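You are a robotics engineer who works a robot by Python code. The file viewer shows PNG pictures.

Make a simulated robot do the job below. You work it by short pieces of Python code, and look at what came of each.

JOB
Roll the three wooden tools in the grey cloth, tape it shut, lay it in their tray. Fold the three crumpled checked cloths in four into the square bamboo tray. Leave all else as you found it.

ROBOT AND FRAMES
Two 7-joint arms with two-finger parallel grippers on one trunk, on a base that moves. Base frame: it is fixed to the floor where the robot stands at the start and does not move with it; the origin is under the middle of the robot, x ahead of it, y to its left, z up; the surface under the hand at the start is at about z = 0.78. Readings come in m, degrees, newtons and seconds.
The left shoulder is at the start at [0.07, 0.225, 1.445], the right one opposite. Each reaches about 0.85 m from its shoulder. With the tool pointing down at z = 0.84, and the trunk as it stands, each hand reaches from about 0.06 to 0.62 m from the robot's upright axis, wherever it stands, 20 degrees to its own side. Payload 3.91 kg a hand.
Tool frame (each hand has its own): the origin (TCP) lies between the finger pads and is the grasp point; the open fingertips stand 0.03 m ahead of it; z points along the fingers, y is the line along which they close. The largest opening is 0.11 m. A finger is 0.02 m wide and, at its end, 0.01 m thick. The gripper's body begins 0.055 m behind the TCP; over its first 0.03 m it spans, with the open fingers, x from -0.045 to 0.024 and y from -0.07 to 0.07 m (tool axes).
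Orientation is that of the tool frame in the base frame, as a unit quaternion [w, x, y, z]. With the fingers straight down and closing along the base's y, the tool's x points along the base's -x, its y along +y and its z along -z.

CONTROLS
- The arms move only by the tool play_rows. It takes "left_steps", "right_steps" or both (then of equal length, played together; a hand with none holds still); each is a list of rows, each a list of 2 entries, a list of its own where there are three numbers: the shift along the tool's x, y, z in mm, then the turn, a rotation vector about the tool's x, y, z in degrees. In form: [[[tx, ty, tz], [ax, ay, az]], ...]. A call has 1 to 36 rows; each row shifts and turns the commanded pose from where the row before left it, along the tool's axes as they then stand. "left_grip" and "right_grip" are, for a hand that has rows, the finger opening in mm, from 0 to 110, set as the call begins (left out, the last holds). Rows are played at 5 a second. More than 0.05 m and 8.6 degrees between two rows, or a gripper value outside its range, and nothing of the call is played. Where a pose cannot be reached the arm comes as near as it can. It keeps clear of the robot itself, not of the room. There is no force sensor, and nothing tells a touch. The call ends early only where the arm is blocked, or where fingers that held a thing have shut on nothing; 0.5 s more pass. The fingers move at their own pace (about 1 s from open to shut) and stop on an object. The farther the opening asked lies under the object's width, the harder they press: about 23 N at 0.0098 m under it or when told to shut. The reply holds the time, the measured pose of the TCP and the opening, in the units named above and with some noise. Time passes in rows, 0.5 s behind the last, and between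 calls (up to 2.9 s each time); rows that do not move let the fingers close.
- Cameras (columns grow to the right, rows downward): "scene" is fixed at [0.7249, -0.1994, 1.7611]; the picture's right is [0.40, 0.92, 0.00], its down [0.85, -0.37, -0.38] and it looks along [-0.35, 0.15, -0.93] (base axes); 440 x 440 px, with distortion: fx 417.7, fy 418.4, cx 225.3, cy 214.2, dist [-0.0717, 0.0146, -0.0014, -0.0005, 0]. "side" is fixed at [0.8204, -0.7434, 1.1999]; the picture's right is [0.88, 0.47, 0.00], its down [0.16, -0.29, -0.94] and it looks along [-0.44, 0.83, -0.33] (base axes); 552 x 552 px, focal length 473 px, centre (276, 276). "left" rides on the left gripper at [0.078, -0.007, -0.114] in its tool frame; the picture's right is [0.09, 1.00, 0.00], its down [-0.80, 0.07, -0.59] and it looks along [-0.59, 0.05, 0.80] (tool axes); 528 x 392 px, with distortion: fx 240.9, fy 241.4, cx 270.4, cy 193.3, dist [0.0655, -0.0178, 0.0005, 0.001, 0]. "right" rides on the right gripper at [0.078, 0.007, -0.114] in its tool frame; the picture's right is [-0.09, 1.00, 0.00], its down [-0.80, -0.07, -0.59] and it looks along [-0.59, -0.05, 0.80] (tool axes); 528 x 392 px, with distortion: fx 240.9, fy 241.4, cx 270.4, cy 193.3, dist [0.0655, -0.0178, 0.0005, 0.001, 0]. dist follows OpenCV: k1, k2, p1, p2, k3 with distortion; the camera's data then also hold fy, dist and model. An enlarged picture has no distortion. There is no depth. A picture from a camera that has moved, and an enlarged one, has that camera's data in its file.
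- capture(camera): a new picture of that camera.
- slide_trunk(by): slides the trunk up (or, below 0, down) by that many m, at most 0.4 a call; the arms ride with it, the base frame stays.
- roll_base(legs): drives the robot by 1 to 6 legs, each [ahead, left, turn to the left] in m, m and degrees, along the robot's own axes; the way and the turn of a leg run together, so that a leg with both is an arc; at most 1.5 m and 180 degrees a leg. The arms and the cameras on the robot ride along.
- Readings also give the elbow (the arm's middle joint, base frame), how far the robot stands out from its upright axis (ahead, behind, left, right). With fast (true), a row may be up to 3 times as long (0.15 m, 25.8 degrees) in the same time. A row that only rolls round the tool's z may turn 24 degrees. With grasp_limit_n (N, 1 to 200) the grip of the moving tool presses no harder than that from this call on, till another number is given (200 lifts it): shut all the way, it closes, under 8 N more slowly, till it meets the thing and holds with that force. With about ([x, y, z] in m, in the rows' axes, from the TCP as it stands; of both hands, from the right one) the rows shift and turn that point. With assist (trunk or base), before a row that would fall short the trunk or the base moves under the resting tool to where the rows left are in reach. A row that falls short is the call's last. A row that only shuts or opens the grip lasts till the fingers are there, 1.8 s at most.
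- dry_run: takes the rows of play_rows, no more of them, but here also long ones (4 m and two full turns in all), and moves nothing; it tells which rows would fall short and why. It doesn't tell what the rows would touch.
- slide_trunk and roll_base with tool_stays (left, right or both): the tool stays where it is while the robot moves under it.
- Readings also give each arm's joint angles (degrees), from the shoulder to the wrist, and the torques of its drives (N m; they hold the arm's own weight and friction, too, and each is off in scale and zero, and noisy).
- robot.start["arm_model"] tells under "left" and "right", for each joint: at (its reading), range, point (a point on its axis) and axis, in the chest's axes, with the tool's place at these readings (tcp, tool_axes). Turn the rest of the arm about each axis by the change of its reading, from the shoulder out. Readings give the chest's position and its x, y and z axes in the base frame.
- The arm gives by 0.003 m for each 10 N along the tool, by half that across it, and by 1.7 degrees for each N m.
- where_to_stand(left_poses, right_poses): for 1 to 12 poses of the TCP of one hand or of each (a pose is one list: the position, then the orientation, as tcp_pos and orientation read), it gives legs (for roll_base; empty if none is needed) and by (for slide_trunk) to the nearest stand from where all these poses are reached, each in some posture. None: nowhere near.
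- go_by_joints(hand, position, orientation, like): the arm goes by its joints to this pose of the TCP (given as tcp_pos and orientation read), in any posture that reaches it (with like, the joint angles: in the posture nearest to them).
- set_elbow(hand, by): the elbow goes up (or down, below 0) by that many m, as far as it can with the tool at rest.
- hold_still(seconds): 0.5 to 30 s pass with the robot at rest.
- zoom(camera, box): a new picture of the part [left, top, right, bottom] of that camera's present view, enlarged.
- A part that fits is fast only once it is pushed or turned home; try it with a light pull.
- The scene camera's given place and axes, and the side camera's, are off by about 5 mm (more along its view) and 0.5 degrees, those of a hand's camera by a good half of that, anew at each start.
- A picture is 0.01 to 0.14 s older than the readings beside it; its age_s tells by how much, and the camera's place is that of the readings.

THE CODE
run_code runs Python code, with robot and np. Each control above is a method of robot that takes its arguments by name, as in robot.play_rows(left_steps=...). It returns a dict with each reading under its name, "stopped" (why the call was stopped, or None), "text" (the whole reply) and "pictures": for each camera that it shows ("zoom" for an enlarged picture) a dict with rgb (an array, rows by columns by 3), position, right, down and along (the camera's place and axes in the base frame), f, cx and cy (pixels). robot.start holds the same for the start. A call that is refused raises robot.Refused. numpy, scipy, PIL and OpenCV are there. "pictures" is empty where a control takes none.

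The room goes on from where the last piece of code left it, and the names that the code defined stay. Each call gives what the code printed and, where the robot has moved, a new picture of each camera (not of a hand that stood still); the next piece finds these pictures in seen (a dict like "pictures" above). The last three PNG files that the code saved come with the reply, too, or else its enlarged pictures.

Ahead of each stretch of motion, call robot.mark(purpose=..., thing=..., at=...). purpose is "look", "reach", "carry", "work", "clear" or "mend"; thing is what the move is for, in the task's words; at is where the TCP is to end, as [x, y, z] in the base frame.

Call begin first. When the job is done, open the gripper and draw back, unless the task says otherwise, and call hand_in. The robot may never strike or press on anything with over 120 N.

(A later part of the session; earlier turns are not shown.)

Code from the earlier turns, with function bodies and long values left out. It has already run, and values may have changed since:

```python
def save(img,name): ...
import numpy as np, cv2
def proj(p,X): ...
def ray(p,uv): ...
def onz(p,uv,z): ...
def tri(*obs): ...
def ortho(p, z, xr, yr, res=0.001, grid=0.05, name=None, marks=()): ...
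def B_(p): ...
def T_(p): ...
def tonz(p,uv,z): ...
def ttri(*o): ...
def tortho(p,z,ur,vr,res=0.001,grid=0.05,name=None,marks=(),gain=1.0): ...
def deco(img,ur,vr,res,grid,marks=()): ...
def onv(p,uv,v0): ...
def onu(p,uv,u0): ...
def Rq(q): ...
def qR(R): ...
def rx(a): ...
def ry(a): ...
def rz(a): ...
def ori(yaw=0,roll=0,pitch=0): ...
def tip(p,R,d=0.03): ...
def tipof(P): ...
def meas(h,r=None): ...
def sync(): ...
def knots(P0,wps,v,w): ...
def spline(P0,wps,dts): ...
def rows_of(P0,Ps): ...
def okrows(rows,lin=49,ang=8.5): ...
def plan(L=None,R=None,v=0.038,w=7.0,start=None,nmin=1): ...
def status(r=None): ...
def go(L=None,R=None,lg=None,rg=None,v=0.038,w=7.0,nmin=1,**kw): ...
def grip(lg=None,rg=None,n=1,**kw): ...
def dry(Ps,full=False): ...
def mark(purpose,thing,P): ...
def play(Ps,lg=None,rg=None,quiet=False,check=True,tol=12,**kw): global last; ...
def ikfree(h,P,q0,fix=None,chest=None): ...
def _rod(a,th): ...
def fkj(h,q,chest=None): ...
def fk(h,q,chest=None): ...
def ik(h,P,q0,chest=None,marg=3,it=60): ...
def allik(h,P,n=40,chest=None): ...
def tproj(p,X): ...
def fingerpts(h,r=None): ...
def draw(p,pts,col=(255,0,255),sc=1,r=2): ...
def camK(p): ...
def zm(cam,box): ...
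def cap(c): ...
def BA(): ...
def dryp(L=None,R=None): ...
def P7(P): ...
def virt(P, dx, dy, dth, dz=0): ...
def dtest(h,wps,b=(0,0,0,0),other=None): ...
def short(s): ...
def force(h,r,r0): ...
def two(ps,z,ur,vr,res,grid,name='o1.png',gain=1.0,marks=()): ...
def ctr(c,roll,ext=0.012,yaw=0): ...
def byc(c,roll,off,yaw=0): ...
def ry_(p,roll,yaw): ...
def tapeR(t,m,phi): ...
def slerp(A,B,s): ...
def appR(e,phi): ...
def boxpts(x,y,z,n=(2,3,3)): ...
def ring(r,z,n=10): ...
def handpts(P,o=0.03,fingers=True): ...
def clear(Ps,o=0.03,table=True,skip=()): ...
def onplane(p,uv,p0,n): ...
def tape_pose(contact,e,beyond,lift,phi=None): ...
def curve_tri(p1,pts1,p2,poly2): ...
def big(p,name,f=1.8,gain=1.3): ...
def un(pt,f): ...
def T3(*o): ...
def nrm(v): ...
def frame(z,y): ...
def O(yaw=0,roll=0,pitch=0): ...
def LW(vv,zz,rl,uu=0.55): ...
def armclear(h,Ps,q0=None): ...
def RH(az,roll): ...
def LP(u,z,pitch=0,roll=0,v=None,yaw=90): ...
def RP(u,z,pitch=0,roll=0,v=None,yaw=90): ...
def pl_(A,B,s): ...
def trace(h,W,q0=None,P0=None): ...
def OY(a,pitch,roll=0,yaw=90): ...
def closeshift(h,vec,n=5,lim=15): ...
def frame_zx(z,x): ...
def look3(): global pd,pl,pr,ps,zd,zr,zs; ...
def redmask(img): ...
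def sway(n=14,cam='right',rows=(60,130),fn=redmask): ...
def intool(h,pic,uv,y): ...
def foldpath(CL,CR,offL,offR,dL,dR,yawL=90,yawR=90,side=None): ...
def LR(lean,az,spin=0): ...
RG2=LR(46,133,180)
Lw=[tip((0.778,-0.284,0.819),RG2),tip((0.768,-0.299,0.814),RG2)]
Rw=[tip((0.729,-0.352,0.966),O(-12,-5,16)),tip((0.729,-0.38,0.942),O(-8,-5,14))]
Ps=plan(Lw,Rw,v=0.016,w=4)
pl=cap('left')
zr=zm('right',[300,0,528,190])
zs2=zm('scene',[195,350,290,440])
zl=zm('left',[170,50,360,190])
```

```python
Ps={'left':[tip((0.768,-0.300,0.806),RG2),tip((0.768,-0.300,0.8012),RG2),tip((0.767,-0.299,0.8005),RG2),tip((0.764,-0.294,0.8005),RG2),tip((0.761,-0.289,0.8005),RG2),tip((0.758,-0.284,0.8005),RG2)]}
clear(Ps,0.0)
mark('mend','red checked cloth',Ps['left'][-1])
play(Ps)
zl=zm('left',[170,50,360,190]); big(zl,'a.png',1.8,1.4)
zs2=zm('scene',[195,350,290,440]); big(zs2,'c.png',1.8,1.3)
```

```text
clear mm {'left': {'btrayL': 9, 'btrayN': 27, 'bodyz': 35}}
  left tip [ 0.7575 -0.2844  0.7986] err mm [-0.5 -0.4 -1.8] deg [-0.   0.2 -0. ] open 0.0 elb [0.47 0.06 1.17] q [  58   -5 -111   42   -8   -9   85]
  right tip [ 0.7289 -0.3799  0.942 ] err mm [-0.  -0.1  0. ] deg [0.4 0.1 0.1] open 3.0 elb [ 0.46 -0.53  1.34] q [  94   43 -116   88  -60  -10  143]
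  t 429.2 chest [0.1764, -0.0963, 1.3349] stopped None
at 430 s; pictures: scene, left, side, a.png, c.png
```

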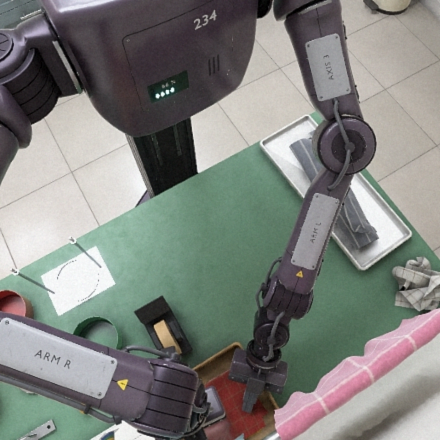

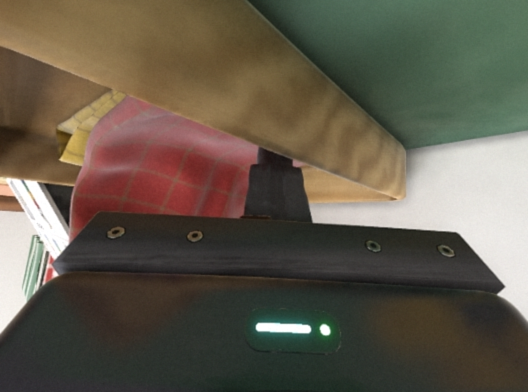

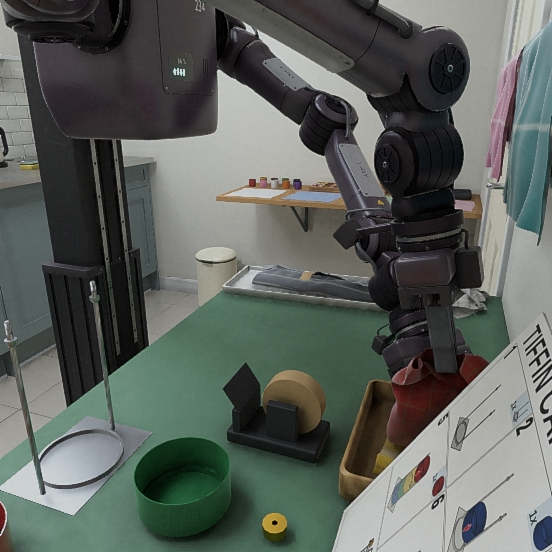

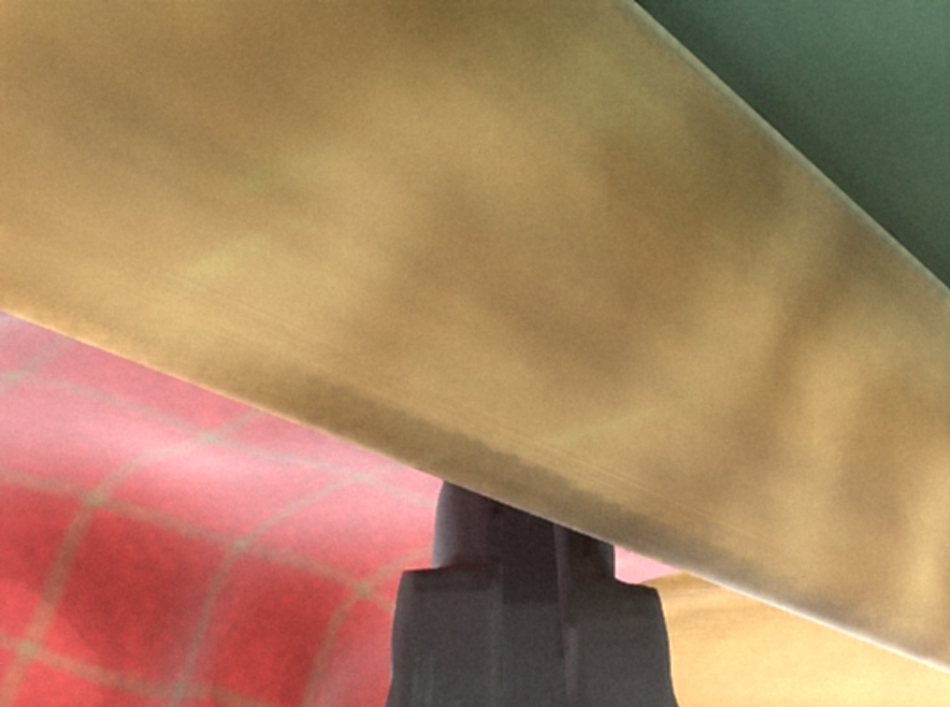

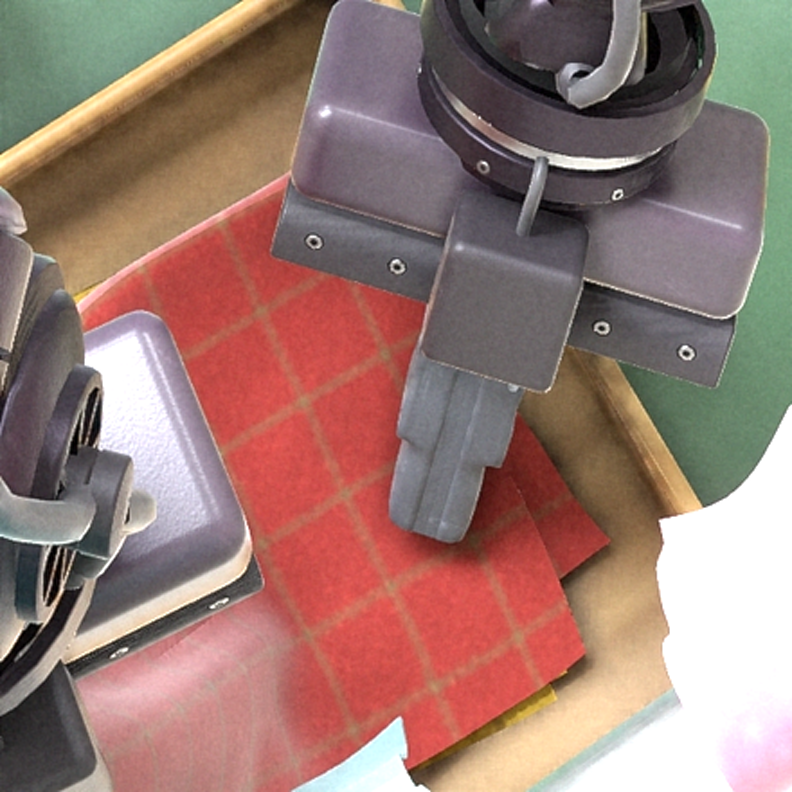

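```python
Ps={'left':[tip((0.753,-0.283,0.8010),RG2),tip((0.748,-0.282,0.8012),RG2),tip((0.743,-0.2815,0.8014),RG2),tip((0.742,-0.2815,0.808),RG2),tip((0.738,-0.275,0.824),RG2)]}
clear(Ps,0.0)
mark('mend','red checked cloth',Ps['left'][-1])
play(Ps)
zs2=zm('scene',[195,350,290,440]); big(zs2,'c.png',1.8,1.3)
zl=zm('left',[170,50,360,190]); big(zl,'a.png',1.8,1.4)
```

```text
clear mm {'left': {'btrayL': 7, 'btrayN': 23, 'bodyz': 36}}
  left tip [ 0.7373 -0.2758  0.8214] err mm [-0.6 -0.8 -2.5] deg [-0.   0.2 -0. ] open 0.0 elb [0.49 0.1  1.19] q [  62    2 -112   57   -9  -16   88]
  right tip [ 0.7288 -0.38    0.942 ] err mm [-0.1 -0.2  0. ] deg [0.4 0.1 0.1] open 3.0 elb [ 0.46 -0.53  1.34] q [  94   43 -116   88  -60  -10  143]
  t 431.5 chest [0.1764, -0.0962, 1.3349] stopped None
at 432 s; pictures: scene, left, side, c.png, a.png
```

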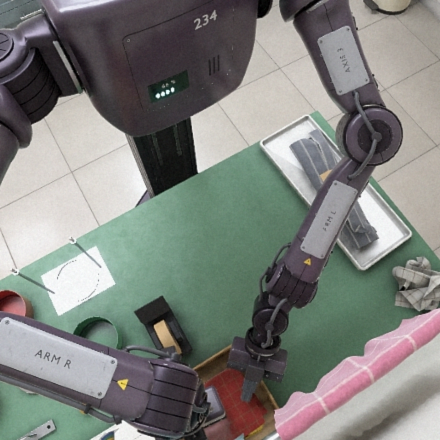

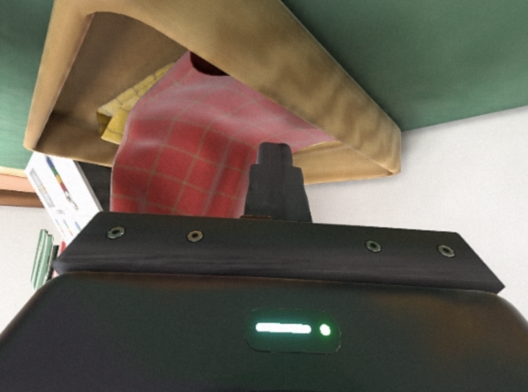

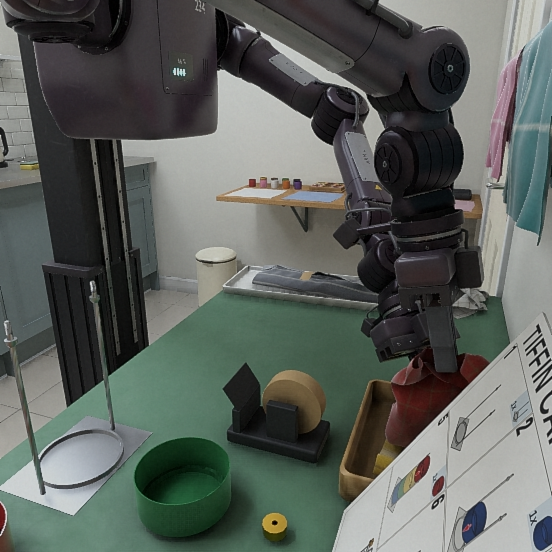

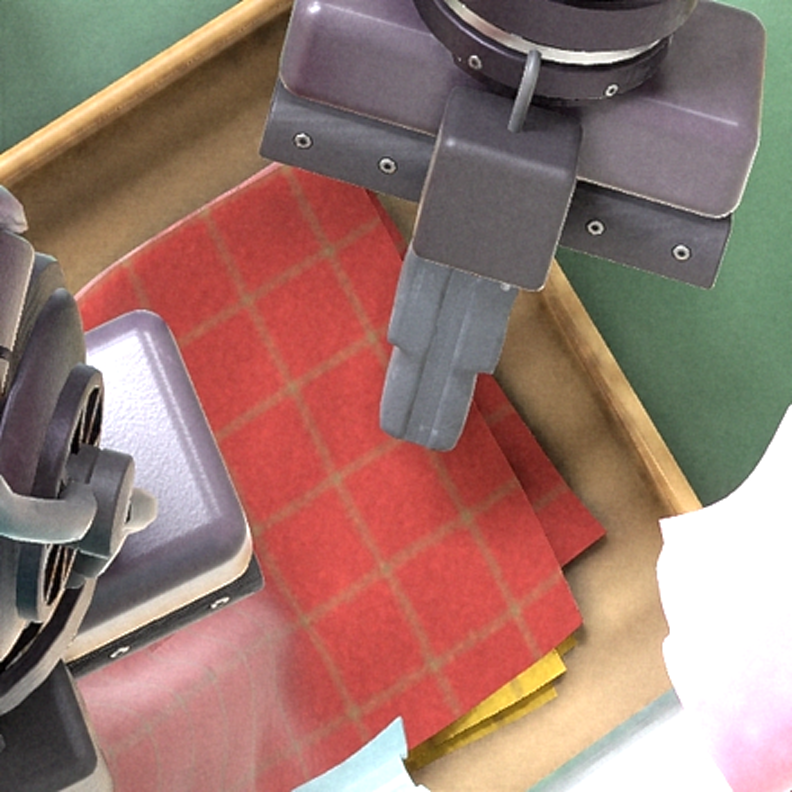

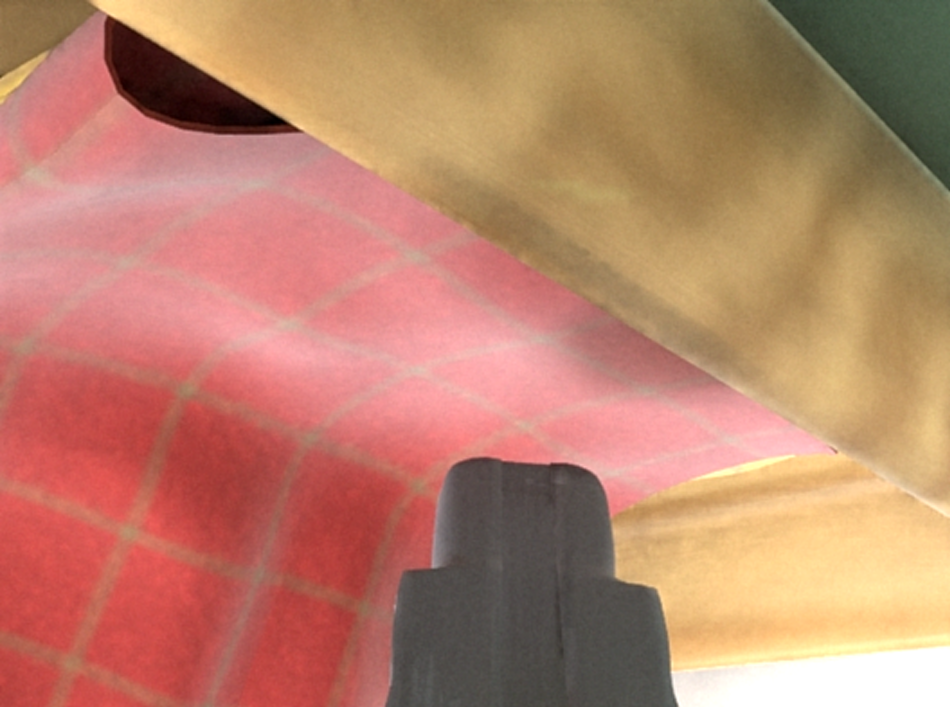

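```python
RW=OY(0,12,0,-25)
Lw=[tip((0.705,-0.19,0.875),RG2),tip((0.66,0.02,0.92),slerp(RG2,RW,0.5)),tip((0.65,0.215,0.905),RW)]
Ps=plan(Lw,None); clear(Ps,0.03); print(len(Ps['left']))
mark('clear','red checked cloth',Lw[-1])
play(Ps,lg=0)
zs=zm('scene',[160,310,300,440]); big(zs,'c.png',1.8,1.2)
zr=zm('right',[250,0,528,210])
two([zr,zs],0.793,(0.63,0.84),(-0.42,-0.22),0.0004,0.02,'a.png',1.3)
```

```text
clear mm {'left': {'btrayL': 8, 'bodyz': 70}}
15
  left tip [0.6508 0.2142 0.9046] err mm [ 0.9 -0.7 -0.3] deg [-0.2  0.2 -0.3] open 0.0 elb [0.38 0.37 1.32] q [  87   63 -114   99  -54  -12   98]
  right tip [ 0.7288 -0.3786  0.9424] err mm [-0.1  1.2  0.4] deg [0.4 0.1 0.1] open 3.0 elb [ 0.46 -0.53  1.34] q [  94   42 -116   88  -60  -10  142]
  t 435.6 chest [0.1755, -0.094, 1.335] stopped None
at 436 s; pictures: scene, left, side, c.png, a.png
```

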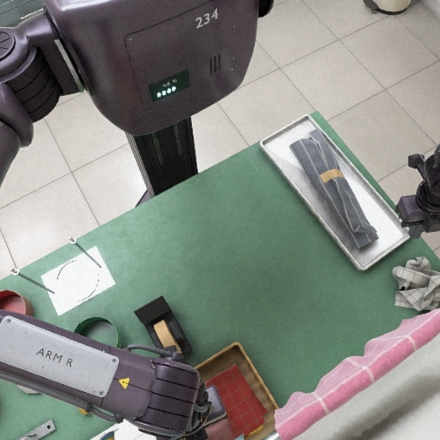

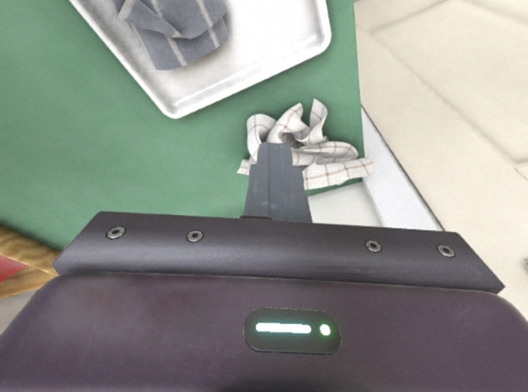

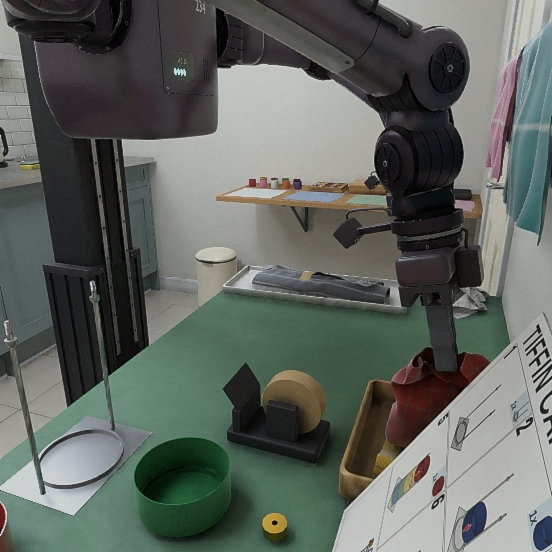

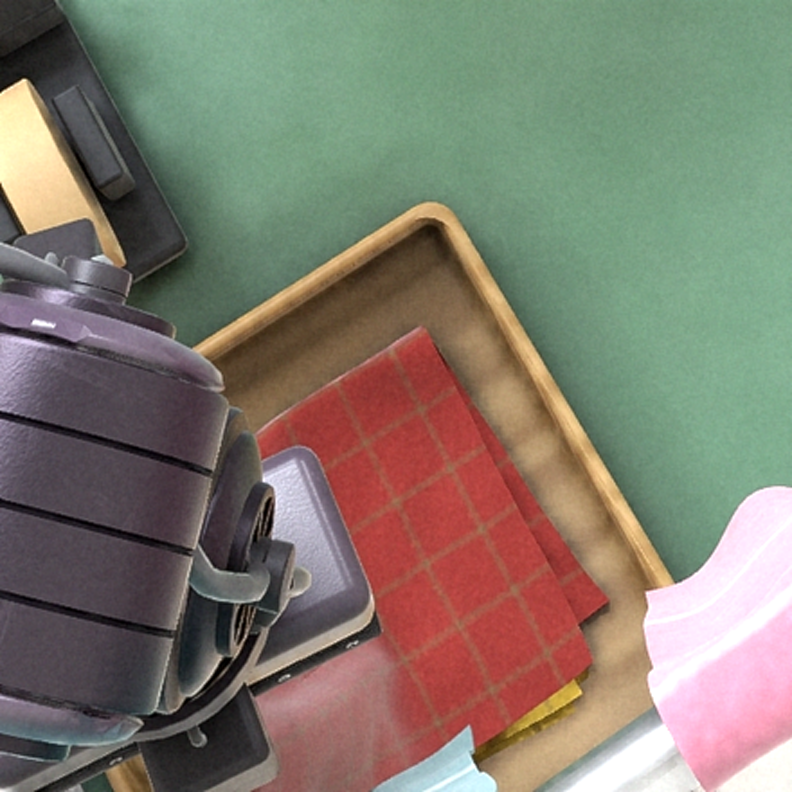

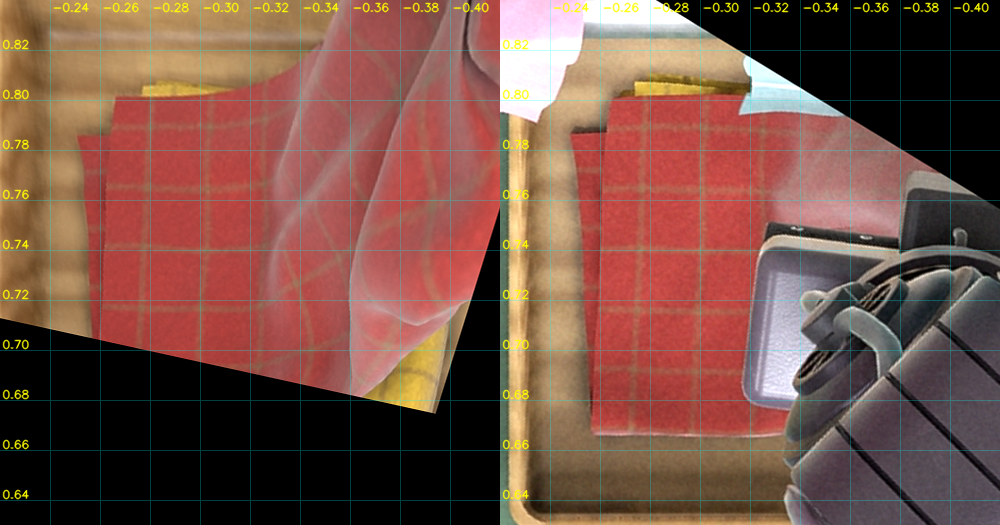

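```python
W=[tip((0.729,-0.388,0.897),OY(-4,11,-10,0)),tip((0.731,-0.362,0.857),OY(-1,9,-18,0)),tip((0.731,-0.313,0.818),OY(0,8,-25,0))+(0.016,)]
Ps=plan(None,W,v=0.022,w=5); clear(Ps,0.003); print(len(Ps['right'])); armclear('right',Ps['right'])
mark('work','red checked cloth',W[-1])
play(Ps)
zs=zm('scene',[150,320,290,440]); big(zs,'c.png',1.8,1.2)
pr=cap('right'); big(pr,'b.png',1.8,1.3)
zd=zm('side',[335,365,465,495]); big(zd,'a.png',1.6,1.7)
```

```text
clear mm {'right': {'towels': 4, 'poster4': 17, 'poster5': 35, 'bodyz': 82}}
10
right forearm clear mm {'towels': 4} q end [  75.    3. -125.   46.  -68.  -10.  139.] 0.0
  left tip [0.6506 0.2145 0.9042] err mm [ 0.7 -0.4 -0.7] deg [-0.2  0.2 -0.3] open 0.0 elb [0.38 0.37 1.32] q [  89   63 -116   99  -54  -11   99]
  right tip [ 0.731  -0.3139  0.8184] err mm [ 0.  -0.9  0.4] deg [ 0.1 -0.1 -0.2] open 3.0 elb [ 0.51 -0.35  1.25] q [  75    5 -121   48  -69  -14  139]
  t 438.6 chest [0.1757, -0.0928, 1.334] stopped None
at 439 s; pictures: scene, right, side, c.png, b.png, a.png
```

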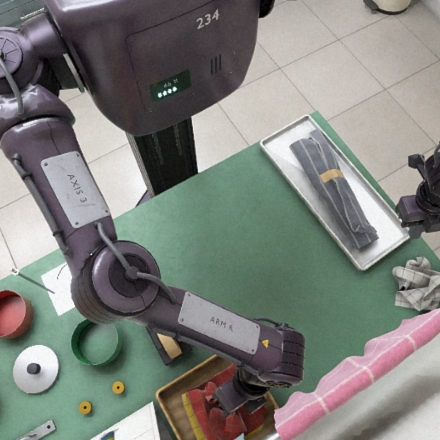

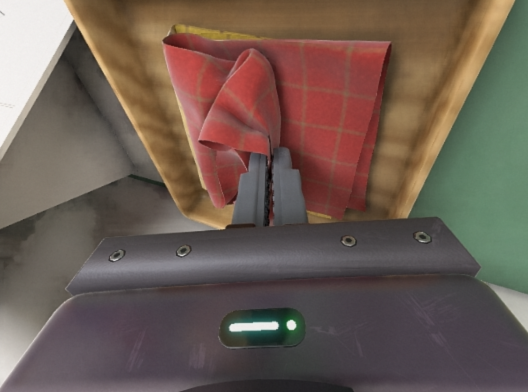

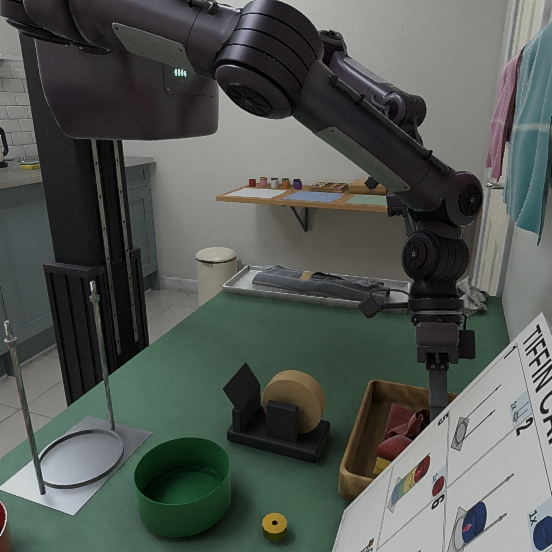

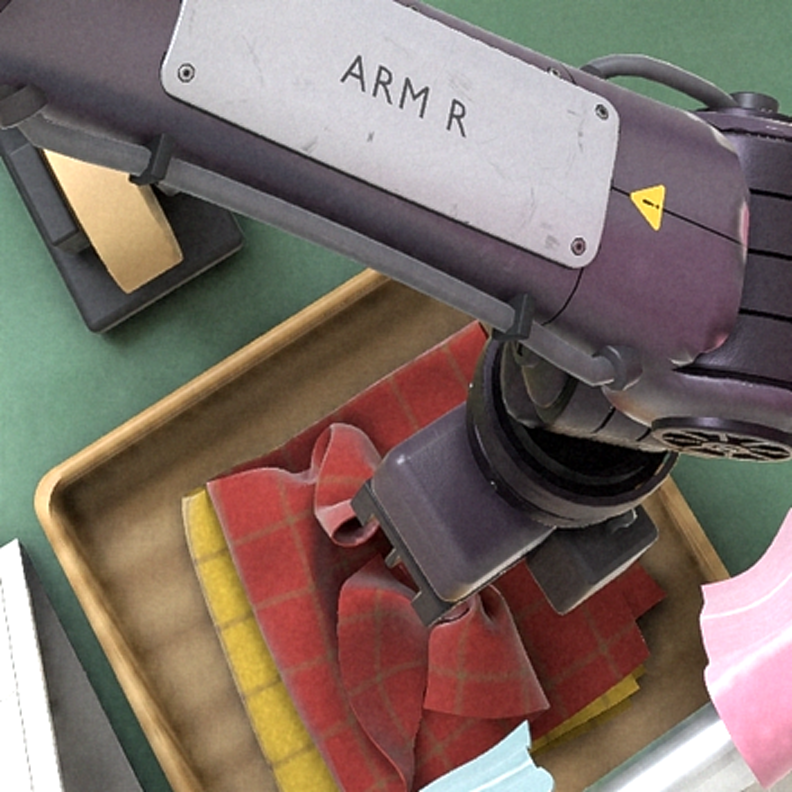

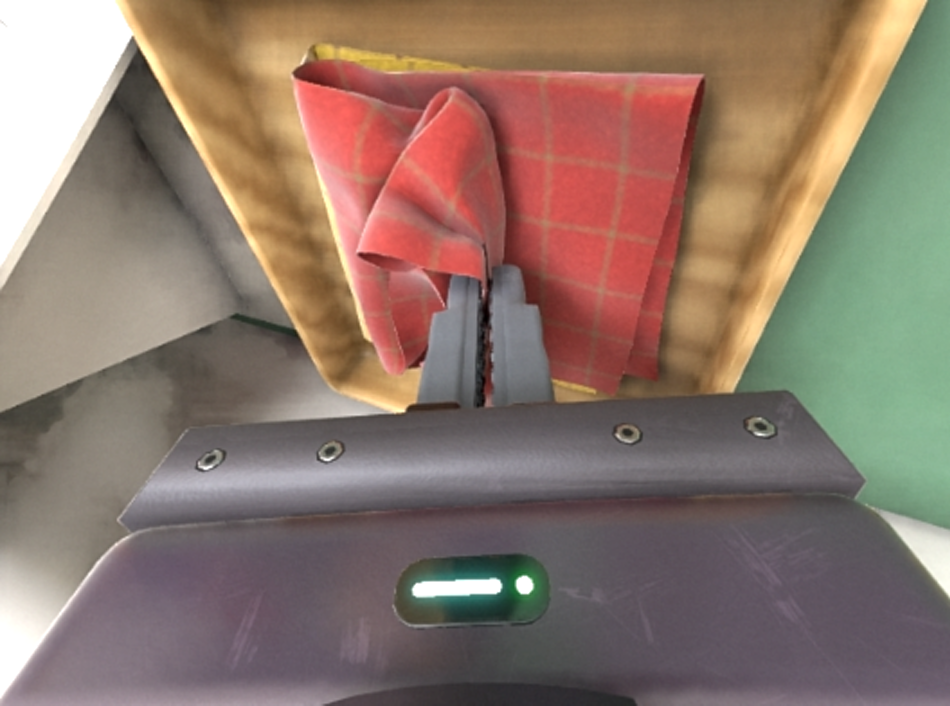

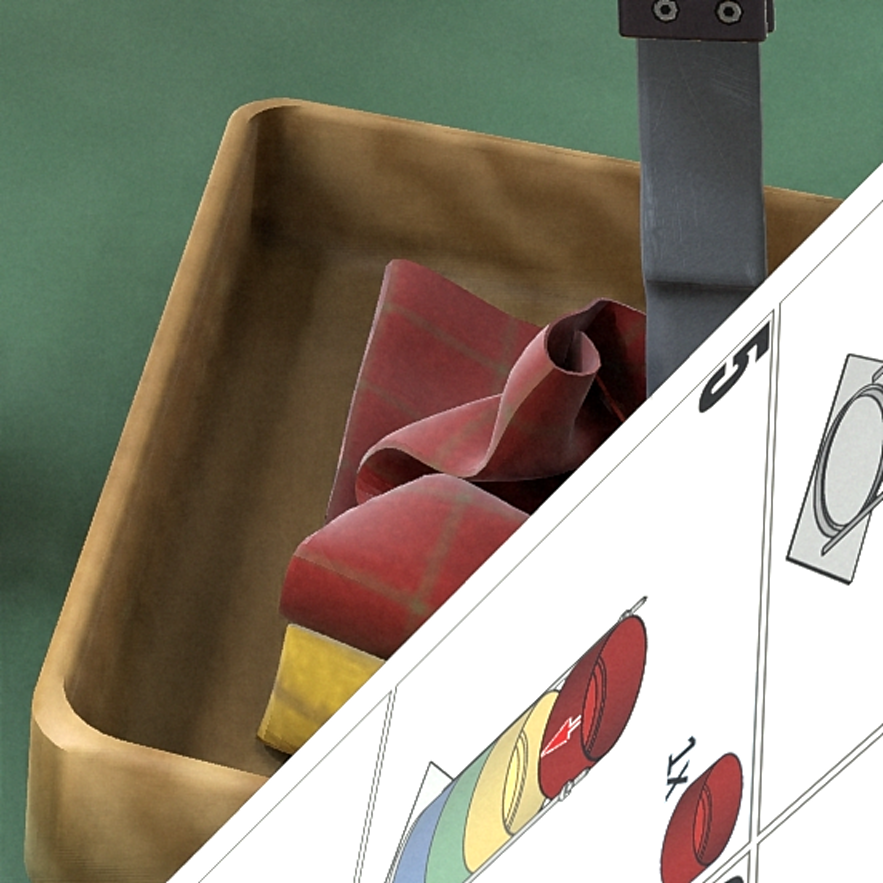

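```python
for rl in (-45,-52):
    R1=OY(0,6,rl,0)
    W=[tip((0.731,-0.310,0.821),R1)]
    W2=[tip((0.731,-0.288,0.828),R1),tip((0.729,-0.262,0.848),R1)]
    print(rl,dtest('right',W+W2)); Ps=plan(None,W+W2,v=0.02); clear(Ps,0.03); armclear('right',Ps['right']); trace('right',W+W2)
```

```text
-45 ok
clear mm {'right': {'btrayL': 11, 'towels': 20, 'bodyz': 51}}
right forearm clear mm {'towels': 44} q end [ 60. -17. -68.   5. -58. -76.  94.] 0.1
   [ 0.731 -0.31   0.821] [ 59. -13. -75.   5. -58. -68.  95.] 0.0 elb [ 0.47 -0.25  1.19]
   [ 0.731 -0.288  0.828] [ 59. -15. -71.   5. -55. -72.  92.] 0.1 elb [ 0.47 -0.25  1.19]
   [ 0.729 -0.262  0.848] [ 60. -17. -68.   5. -59. -76.  94.] 0.0 elb [ 0.47 -0.23  1.2 ]
-52 ok
clear mm {'right': {'btrayL': 8, 'towels': 20, 'bodyz': 38}}
right forearm clear mm {'towels': 45} q end [ 57. -19. -66.   5. -39. -86.  77.] 0.2
   [ 0.731 -0.31   0.821] [ 55. -14. -69.   6. -40. -80.  78.] 0.1 elb [ 0.46 -0.25  1.17]
   [ 0.731 -0.288  0.828] [ 55. -16. -68.   6. -35. -83.  74.] 0.1 elb [ 0.46 -0.24  1.18]
   [ 0.729 -0.262  0.848] [ 57. -19. -65.   5. -39. -86.  77.] 0.0 elb [ 0.46 -0.23  1.19]
at 439 s; pictures: scene, side
```

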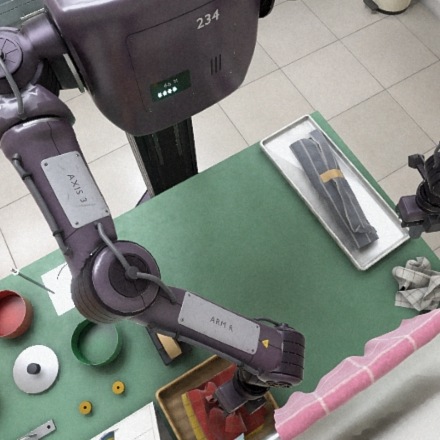

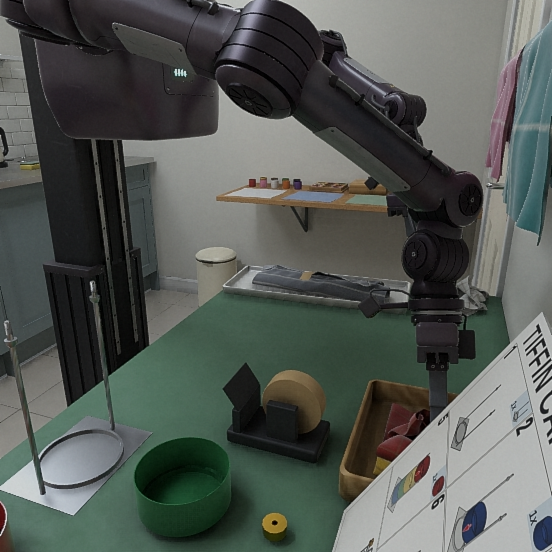

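```python
R1=OY(0,11,-38,0)
W=[tip((0.731,-0.311,0.819),R1)]
trace('right',W)
mark('clear','red checked cloth',tip((0.729,-0.27,0.85),R1))
go(None,W,w=5,quiet=True)
grip(rg=28)
zs=zm('scene',[150,320,290,440]); big(zs,'c.png',1.8,1.2)
pr=cap('right'); big(pr,'b.png',1.8,1.3)
zd=zm('side',[335,365,465,495]); big(zd,'a.png',1.6,1.7)
```

```text
[ 0.731 -0.311  0.819] [  68.   -9. -128.   29.  -75.  -17.  137.] 0.0 elb [ 0.49 -0.28  1.21]
  left tip [0.6506 0.2146 0.9042] err mm [ 0.7 -0.3 -0.7] deg [-0.2  0.2 -0.3] open 0.0 elb [0.38 0.37 1.32] q [  89   63 -116   99  -54  -11   99]
  right tip [ 0.731  -0.3107  0.8199] err mm [0.  0.2 1. ] deg [0.1 0.2 0.1] open 28.1 elb [ 0.5  -0.29  1.22] q [  69   -7 -127   33  -75  -18  139]
  t 441.5 chest [0.1756, -0.0924, 1.334] stopped None
at 442 s; pictures: scene, right, side, c.png, b.png, a.png
```

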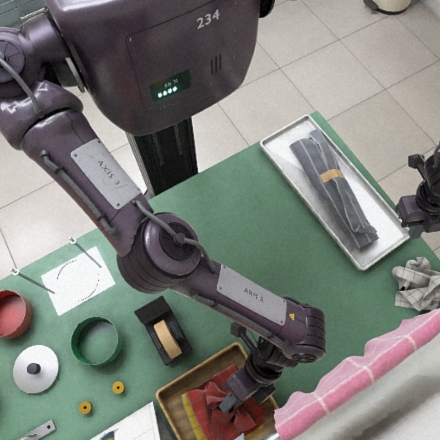

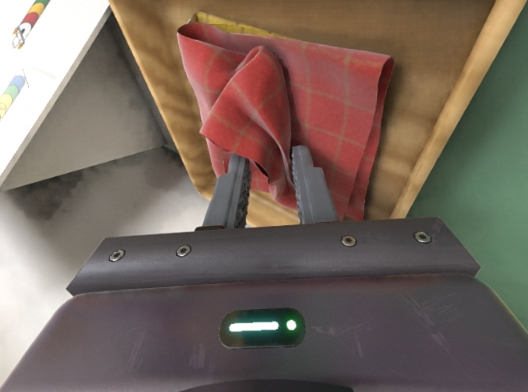

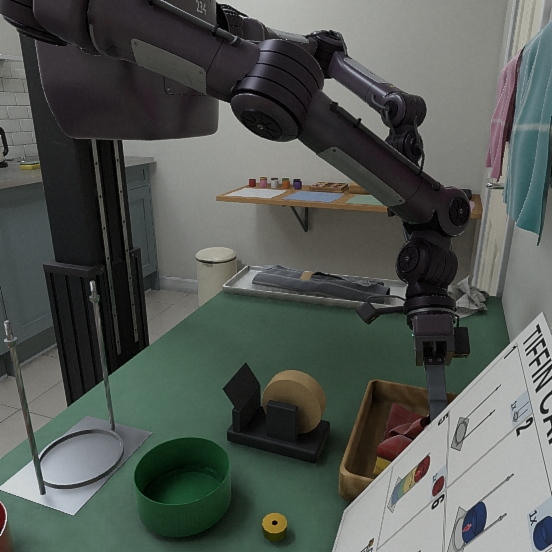

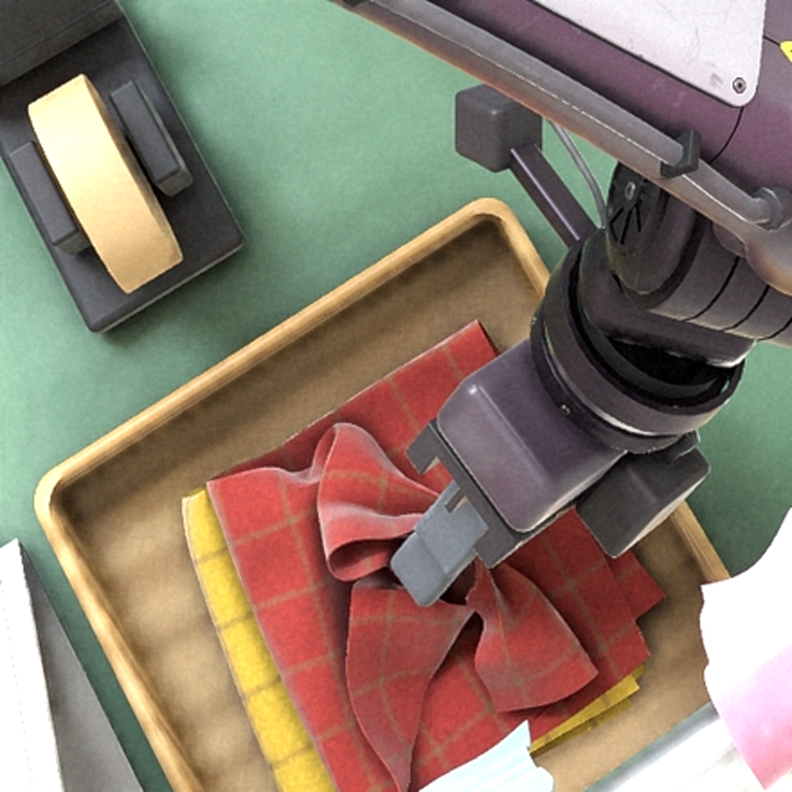

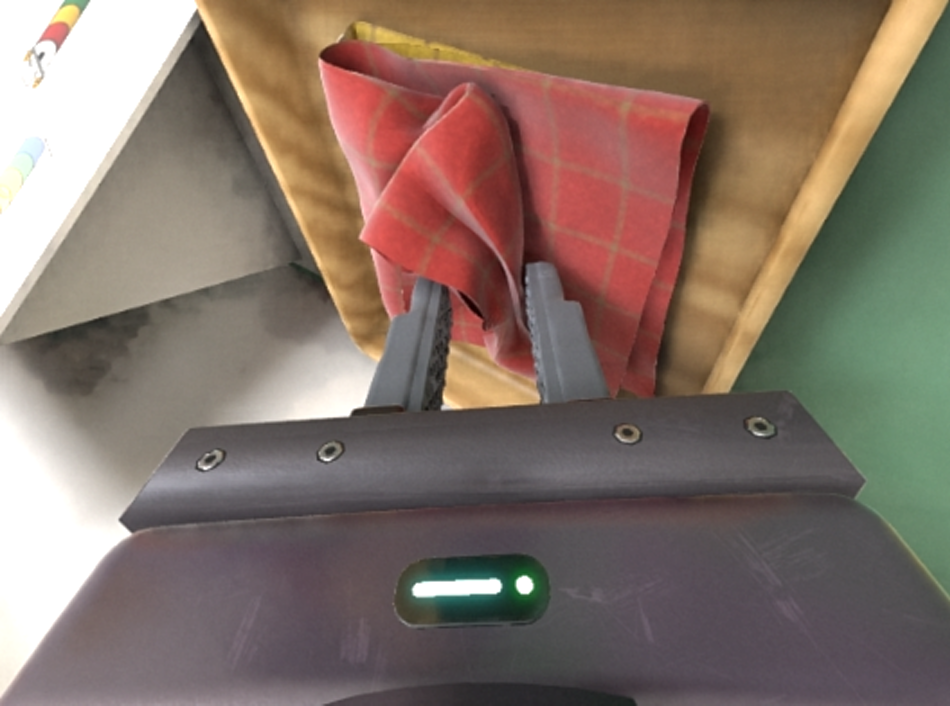

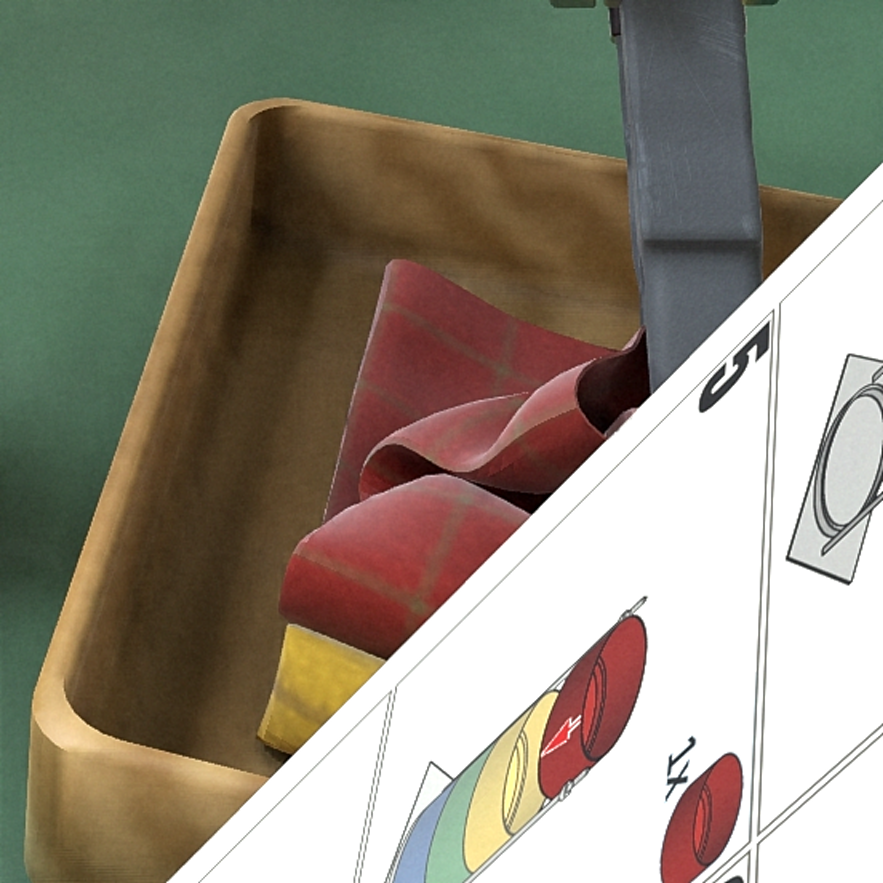

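```python
zs3=zm('scene',[185,372,268,440]); big(zs3,'a.png',2.0,1.5)
zr=zm('right',[170,25,340,215]); big(zr,'b.png',1.9,1.5)
print(np.round(fingerpts('right'),3))
print('nearcorner',T3((zs,(340,579),1.8),(pr,(360,237),1.8)))
print('nearshoulder',T3((zs,(340,423),1.8),(pr,(470,85),1.8)))
```

```text
[[ 0.721 -0.323  0.827]
 [ 0.721 -0.331  0.833]
 [ 0.741 -0.321  0.83 ]
 [ 0.741 -0.329  0.836]
 [ 0.721 -0.301  0.81 ]
 [ 0.721 -0.293  0.804]
 [ 0.741 -0.298  0.813]
 [ 0.741 -0.291  0.807]]
nearcorner (array([ 0.7133, -0.3498,  0.8386]), [3.6, 3.6])
nearshoulder (array([ 0.6699, -0.3225,  0.8038]), [0.7, 0.7])
at 442 s; pictures: a.png, b.png
```

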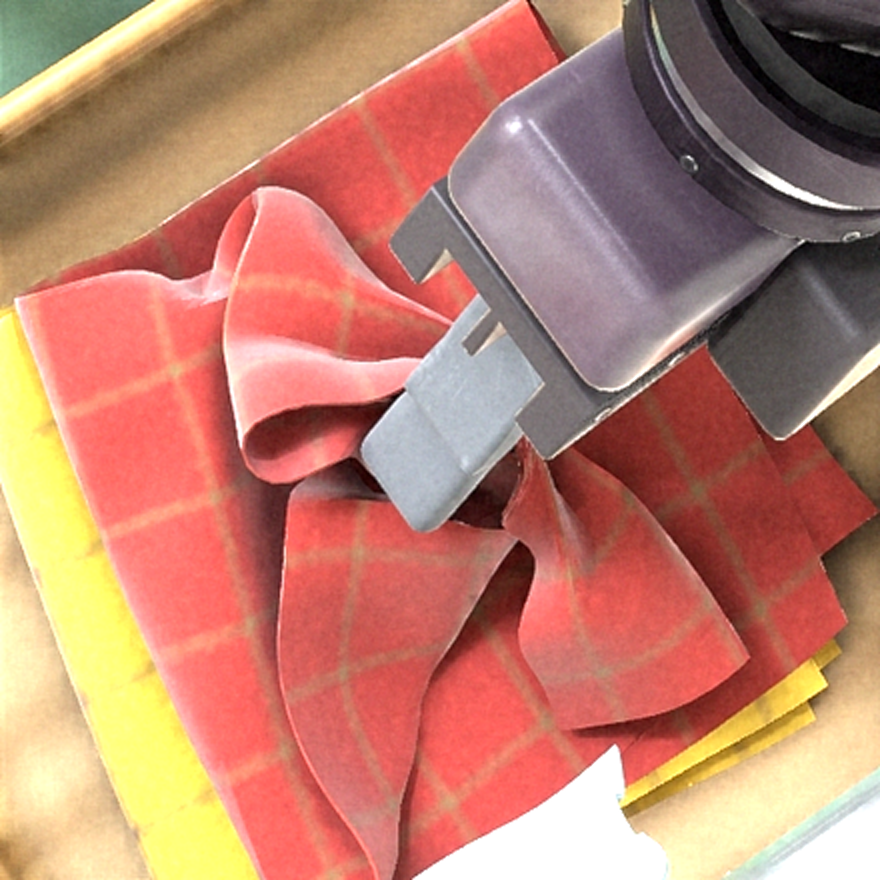

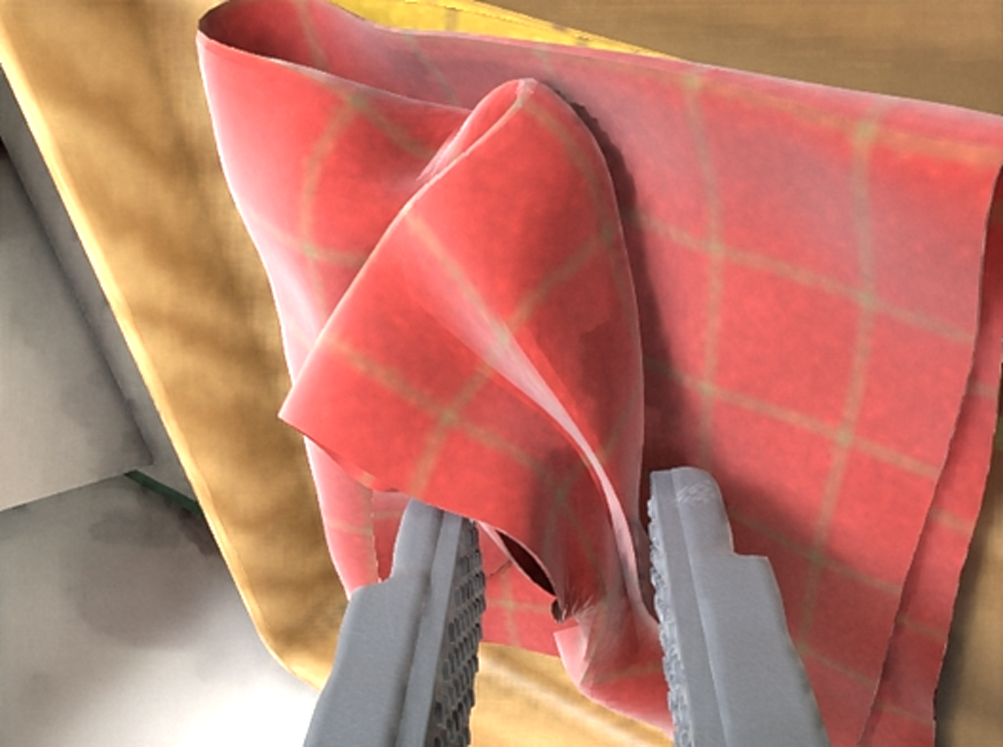

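```python
W=[tip((0.731,-0.296,0.816),OY(0,10,-24,0)),tip((0.731,-0.272,0.817),OY(0,10,-12,0)),tip((0.731,-0.262,0.835),OY(0,10,-8,0)),tip((0.728,-0.30,0.875),OY(0,11,0,0))]
Ps=plan(None,W,v=0.016,w=6); clear(Ps,0.028); print(len(Ps['right'])); armclear('right',Ps['right'])
mark('work','red checked cloth',W[-2])
play(Ps)
zs3=zm('scene',[175,360,275,440]); big(zs3,'a.png',2.0,1.3)
pr=cap('right'); big(pr,'b.png',1.8,1.3)
zd=zm('side',[335,365,465,495]); big(zd,'c.png',1.6,1.7)
```

```text
clear mm {'right': {'btrayL': 6, 'towels': 10, 'bodyz': 63}}
11
right forearm clear mm {'towels': 10} q end [  83.   31. -112.   76.  -56.   -8.  136.] 0.2
  left tip [0.6507 0.2143 0.9042] err mm [ 0.8 -0.6 -0.7] deg [-0.2  0.2 -0.3] open 0.0 elb [0.38 0.37 1.32] q [  89   63 -116   99  -53  -11   99]
  right tip [ 0.728  -0.3004  0.8753] err mm [-0.1 -0.4  0.3] deg [-0.1 -0.2  0. ] open 28.1 elb [ 0.49 -0.48  1.29] q [  82   32 -110   77  -56  -10  136]
  t 445.0 chest [0.1757, -0.0935, 1.336] stopped None
at 445 s; pictures: scene, right, side, a.png, b.png, c.png
```

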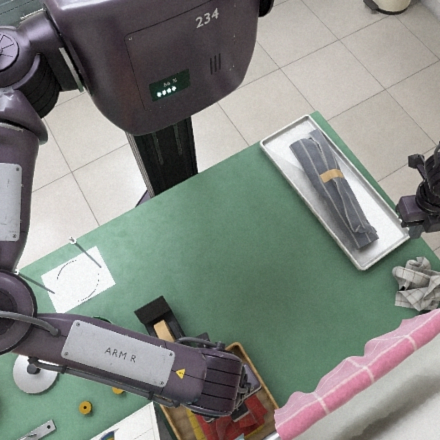

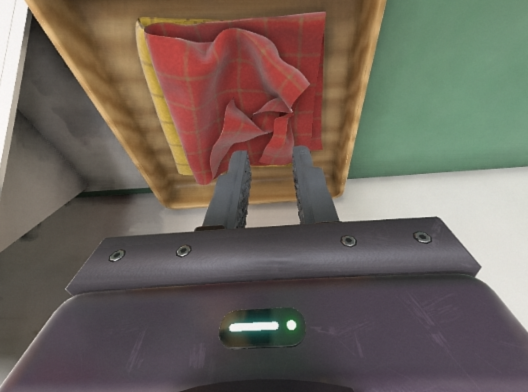

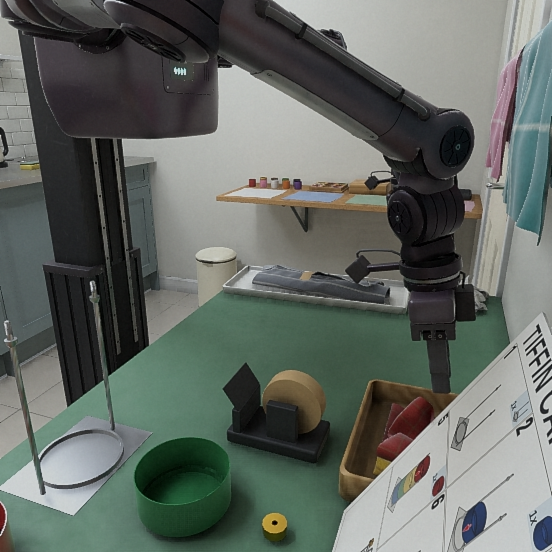

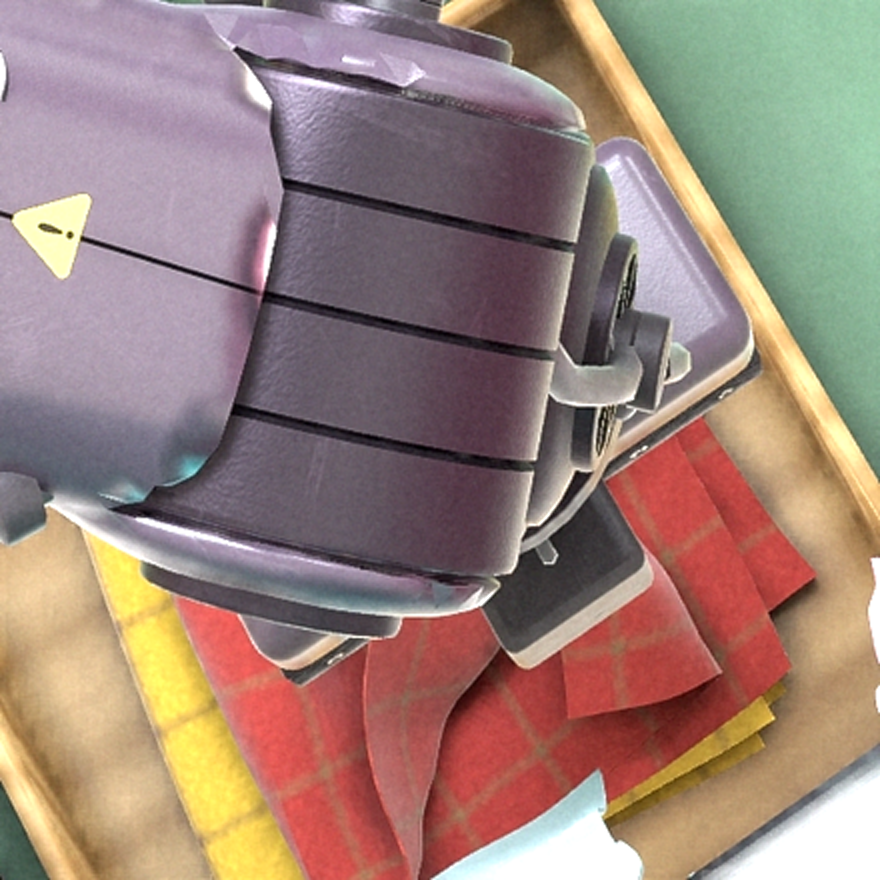

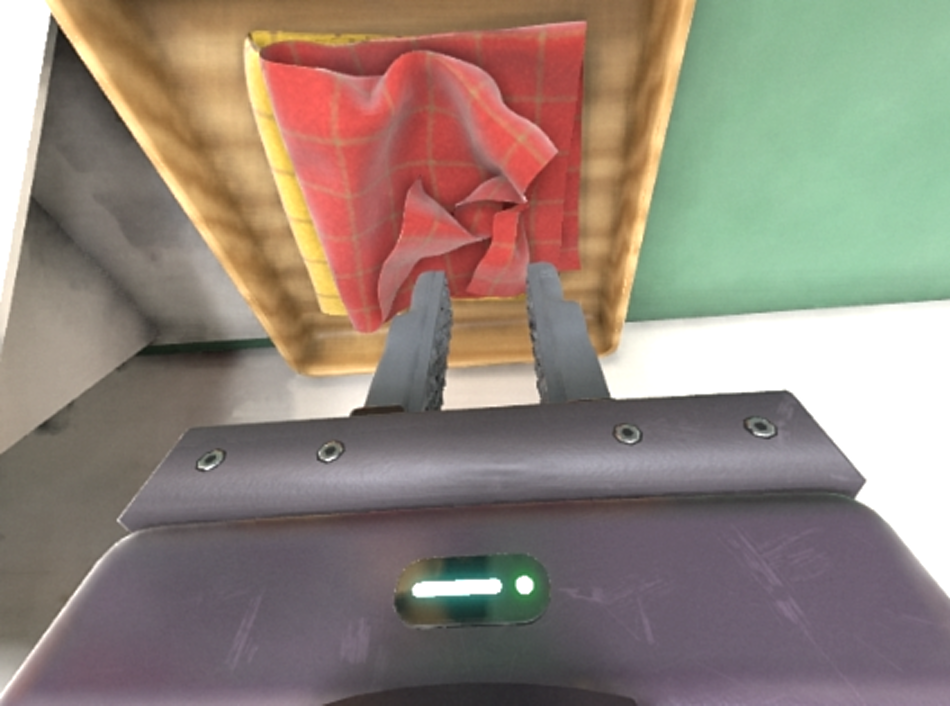

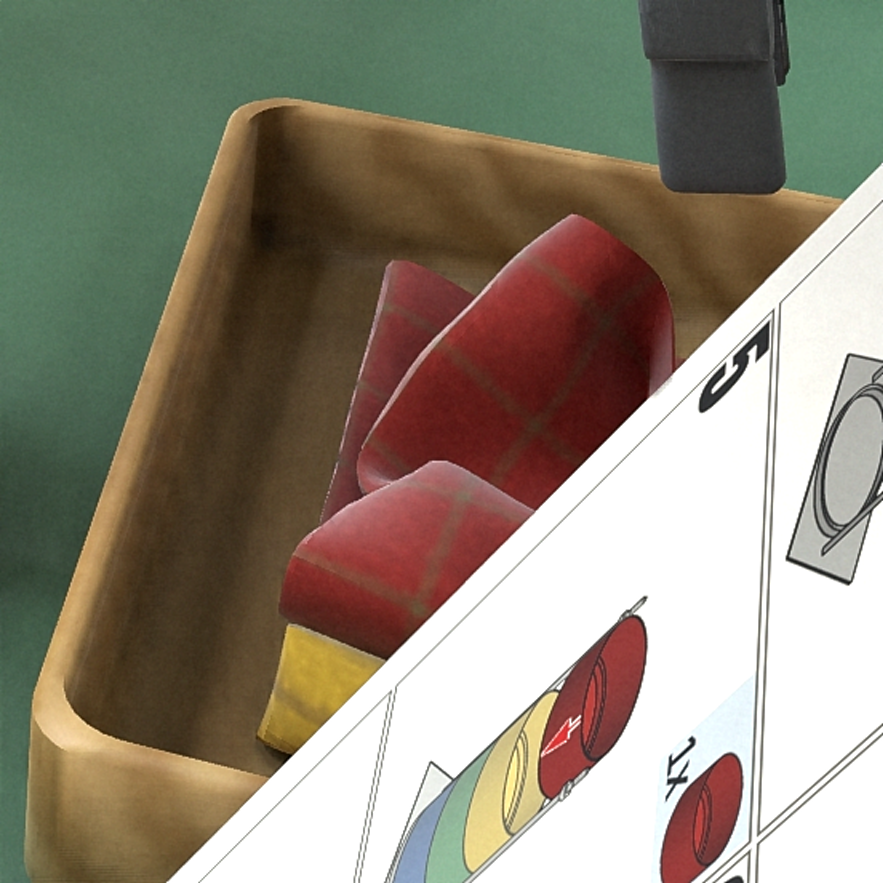

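```python
zr=zm('right',[130,0,340,195]); big(zr,'a.png',1.9,1.4)
print('nearcorner',T3((zd,(575,214),1.6),(pr,(557,152),1.8)))
print('flap far end',T3((zs3,(415,872),2.0),(pr,(383,322),1.8)))
print('top corner',T3((zs3,(567,718),2.0),(pr,(467,290),1.8)))
two([zr,zs3],0.803,(0.64,0.83),(-0.42,-0.23),0.0004,0.02,'b.png',1.3)
```

```text
nearcorner (array([ 0.7005, -0.2706,  0.8316]), [1.5, 1.5])
flap far end (array([ 0.7866, -0.3627,  0.8255]), [1.0, 1.0])
top corner (array([ 0.7798, -0.3159,  0.8113]), [0.2, 0.2])
at 445 s; pictures: a.png, b.png
```

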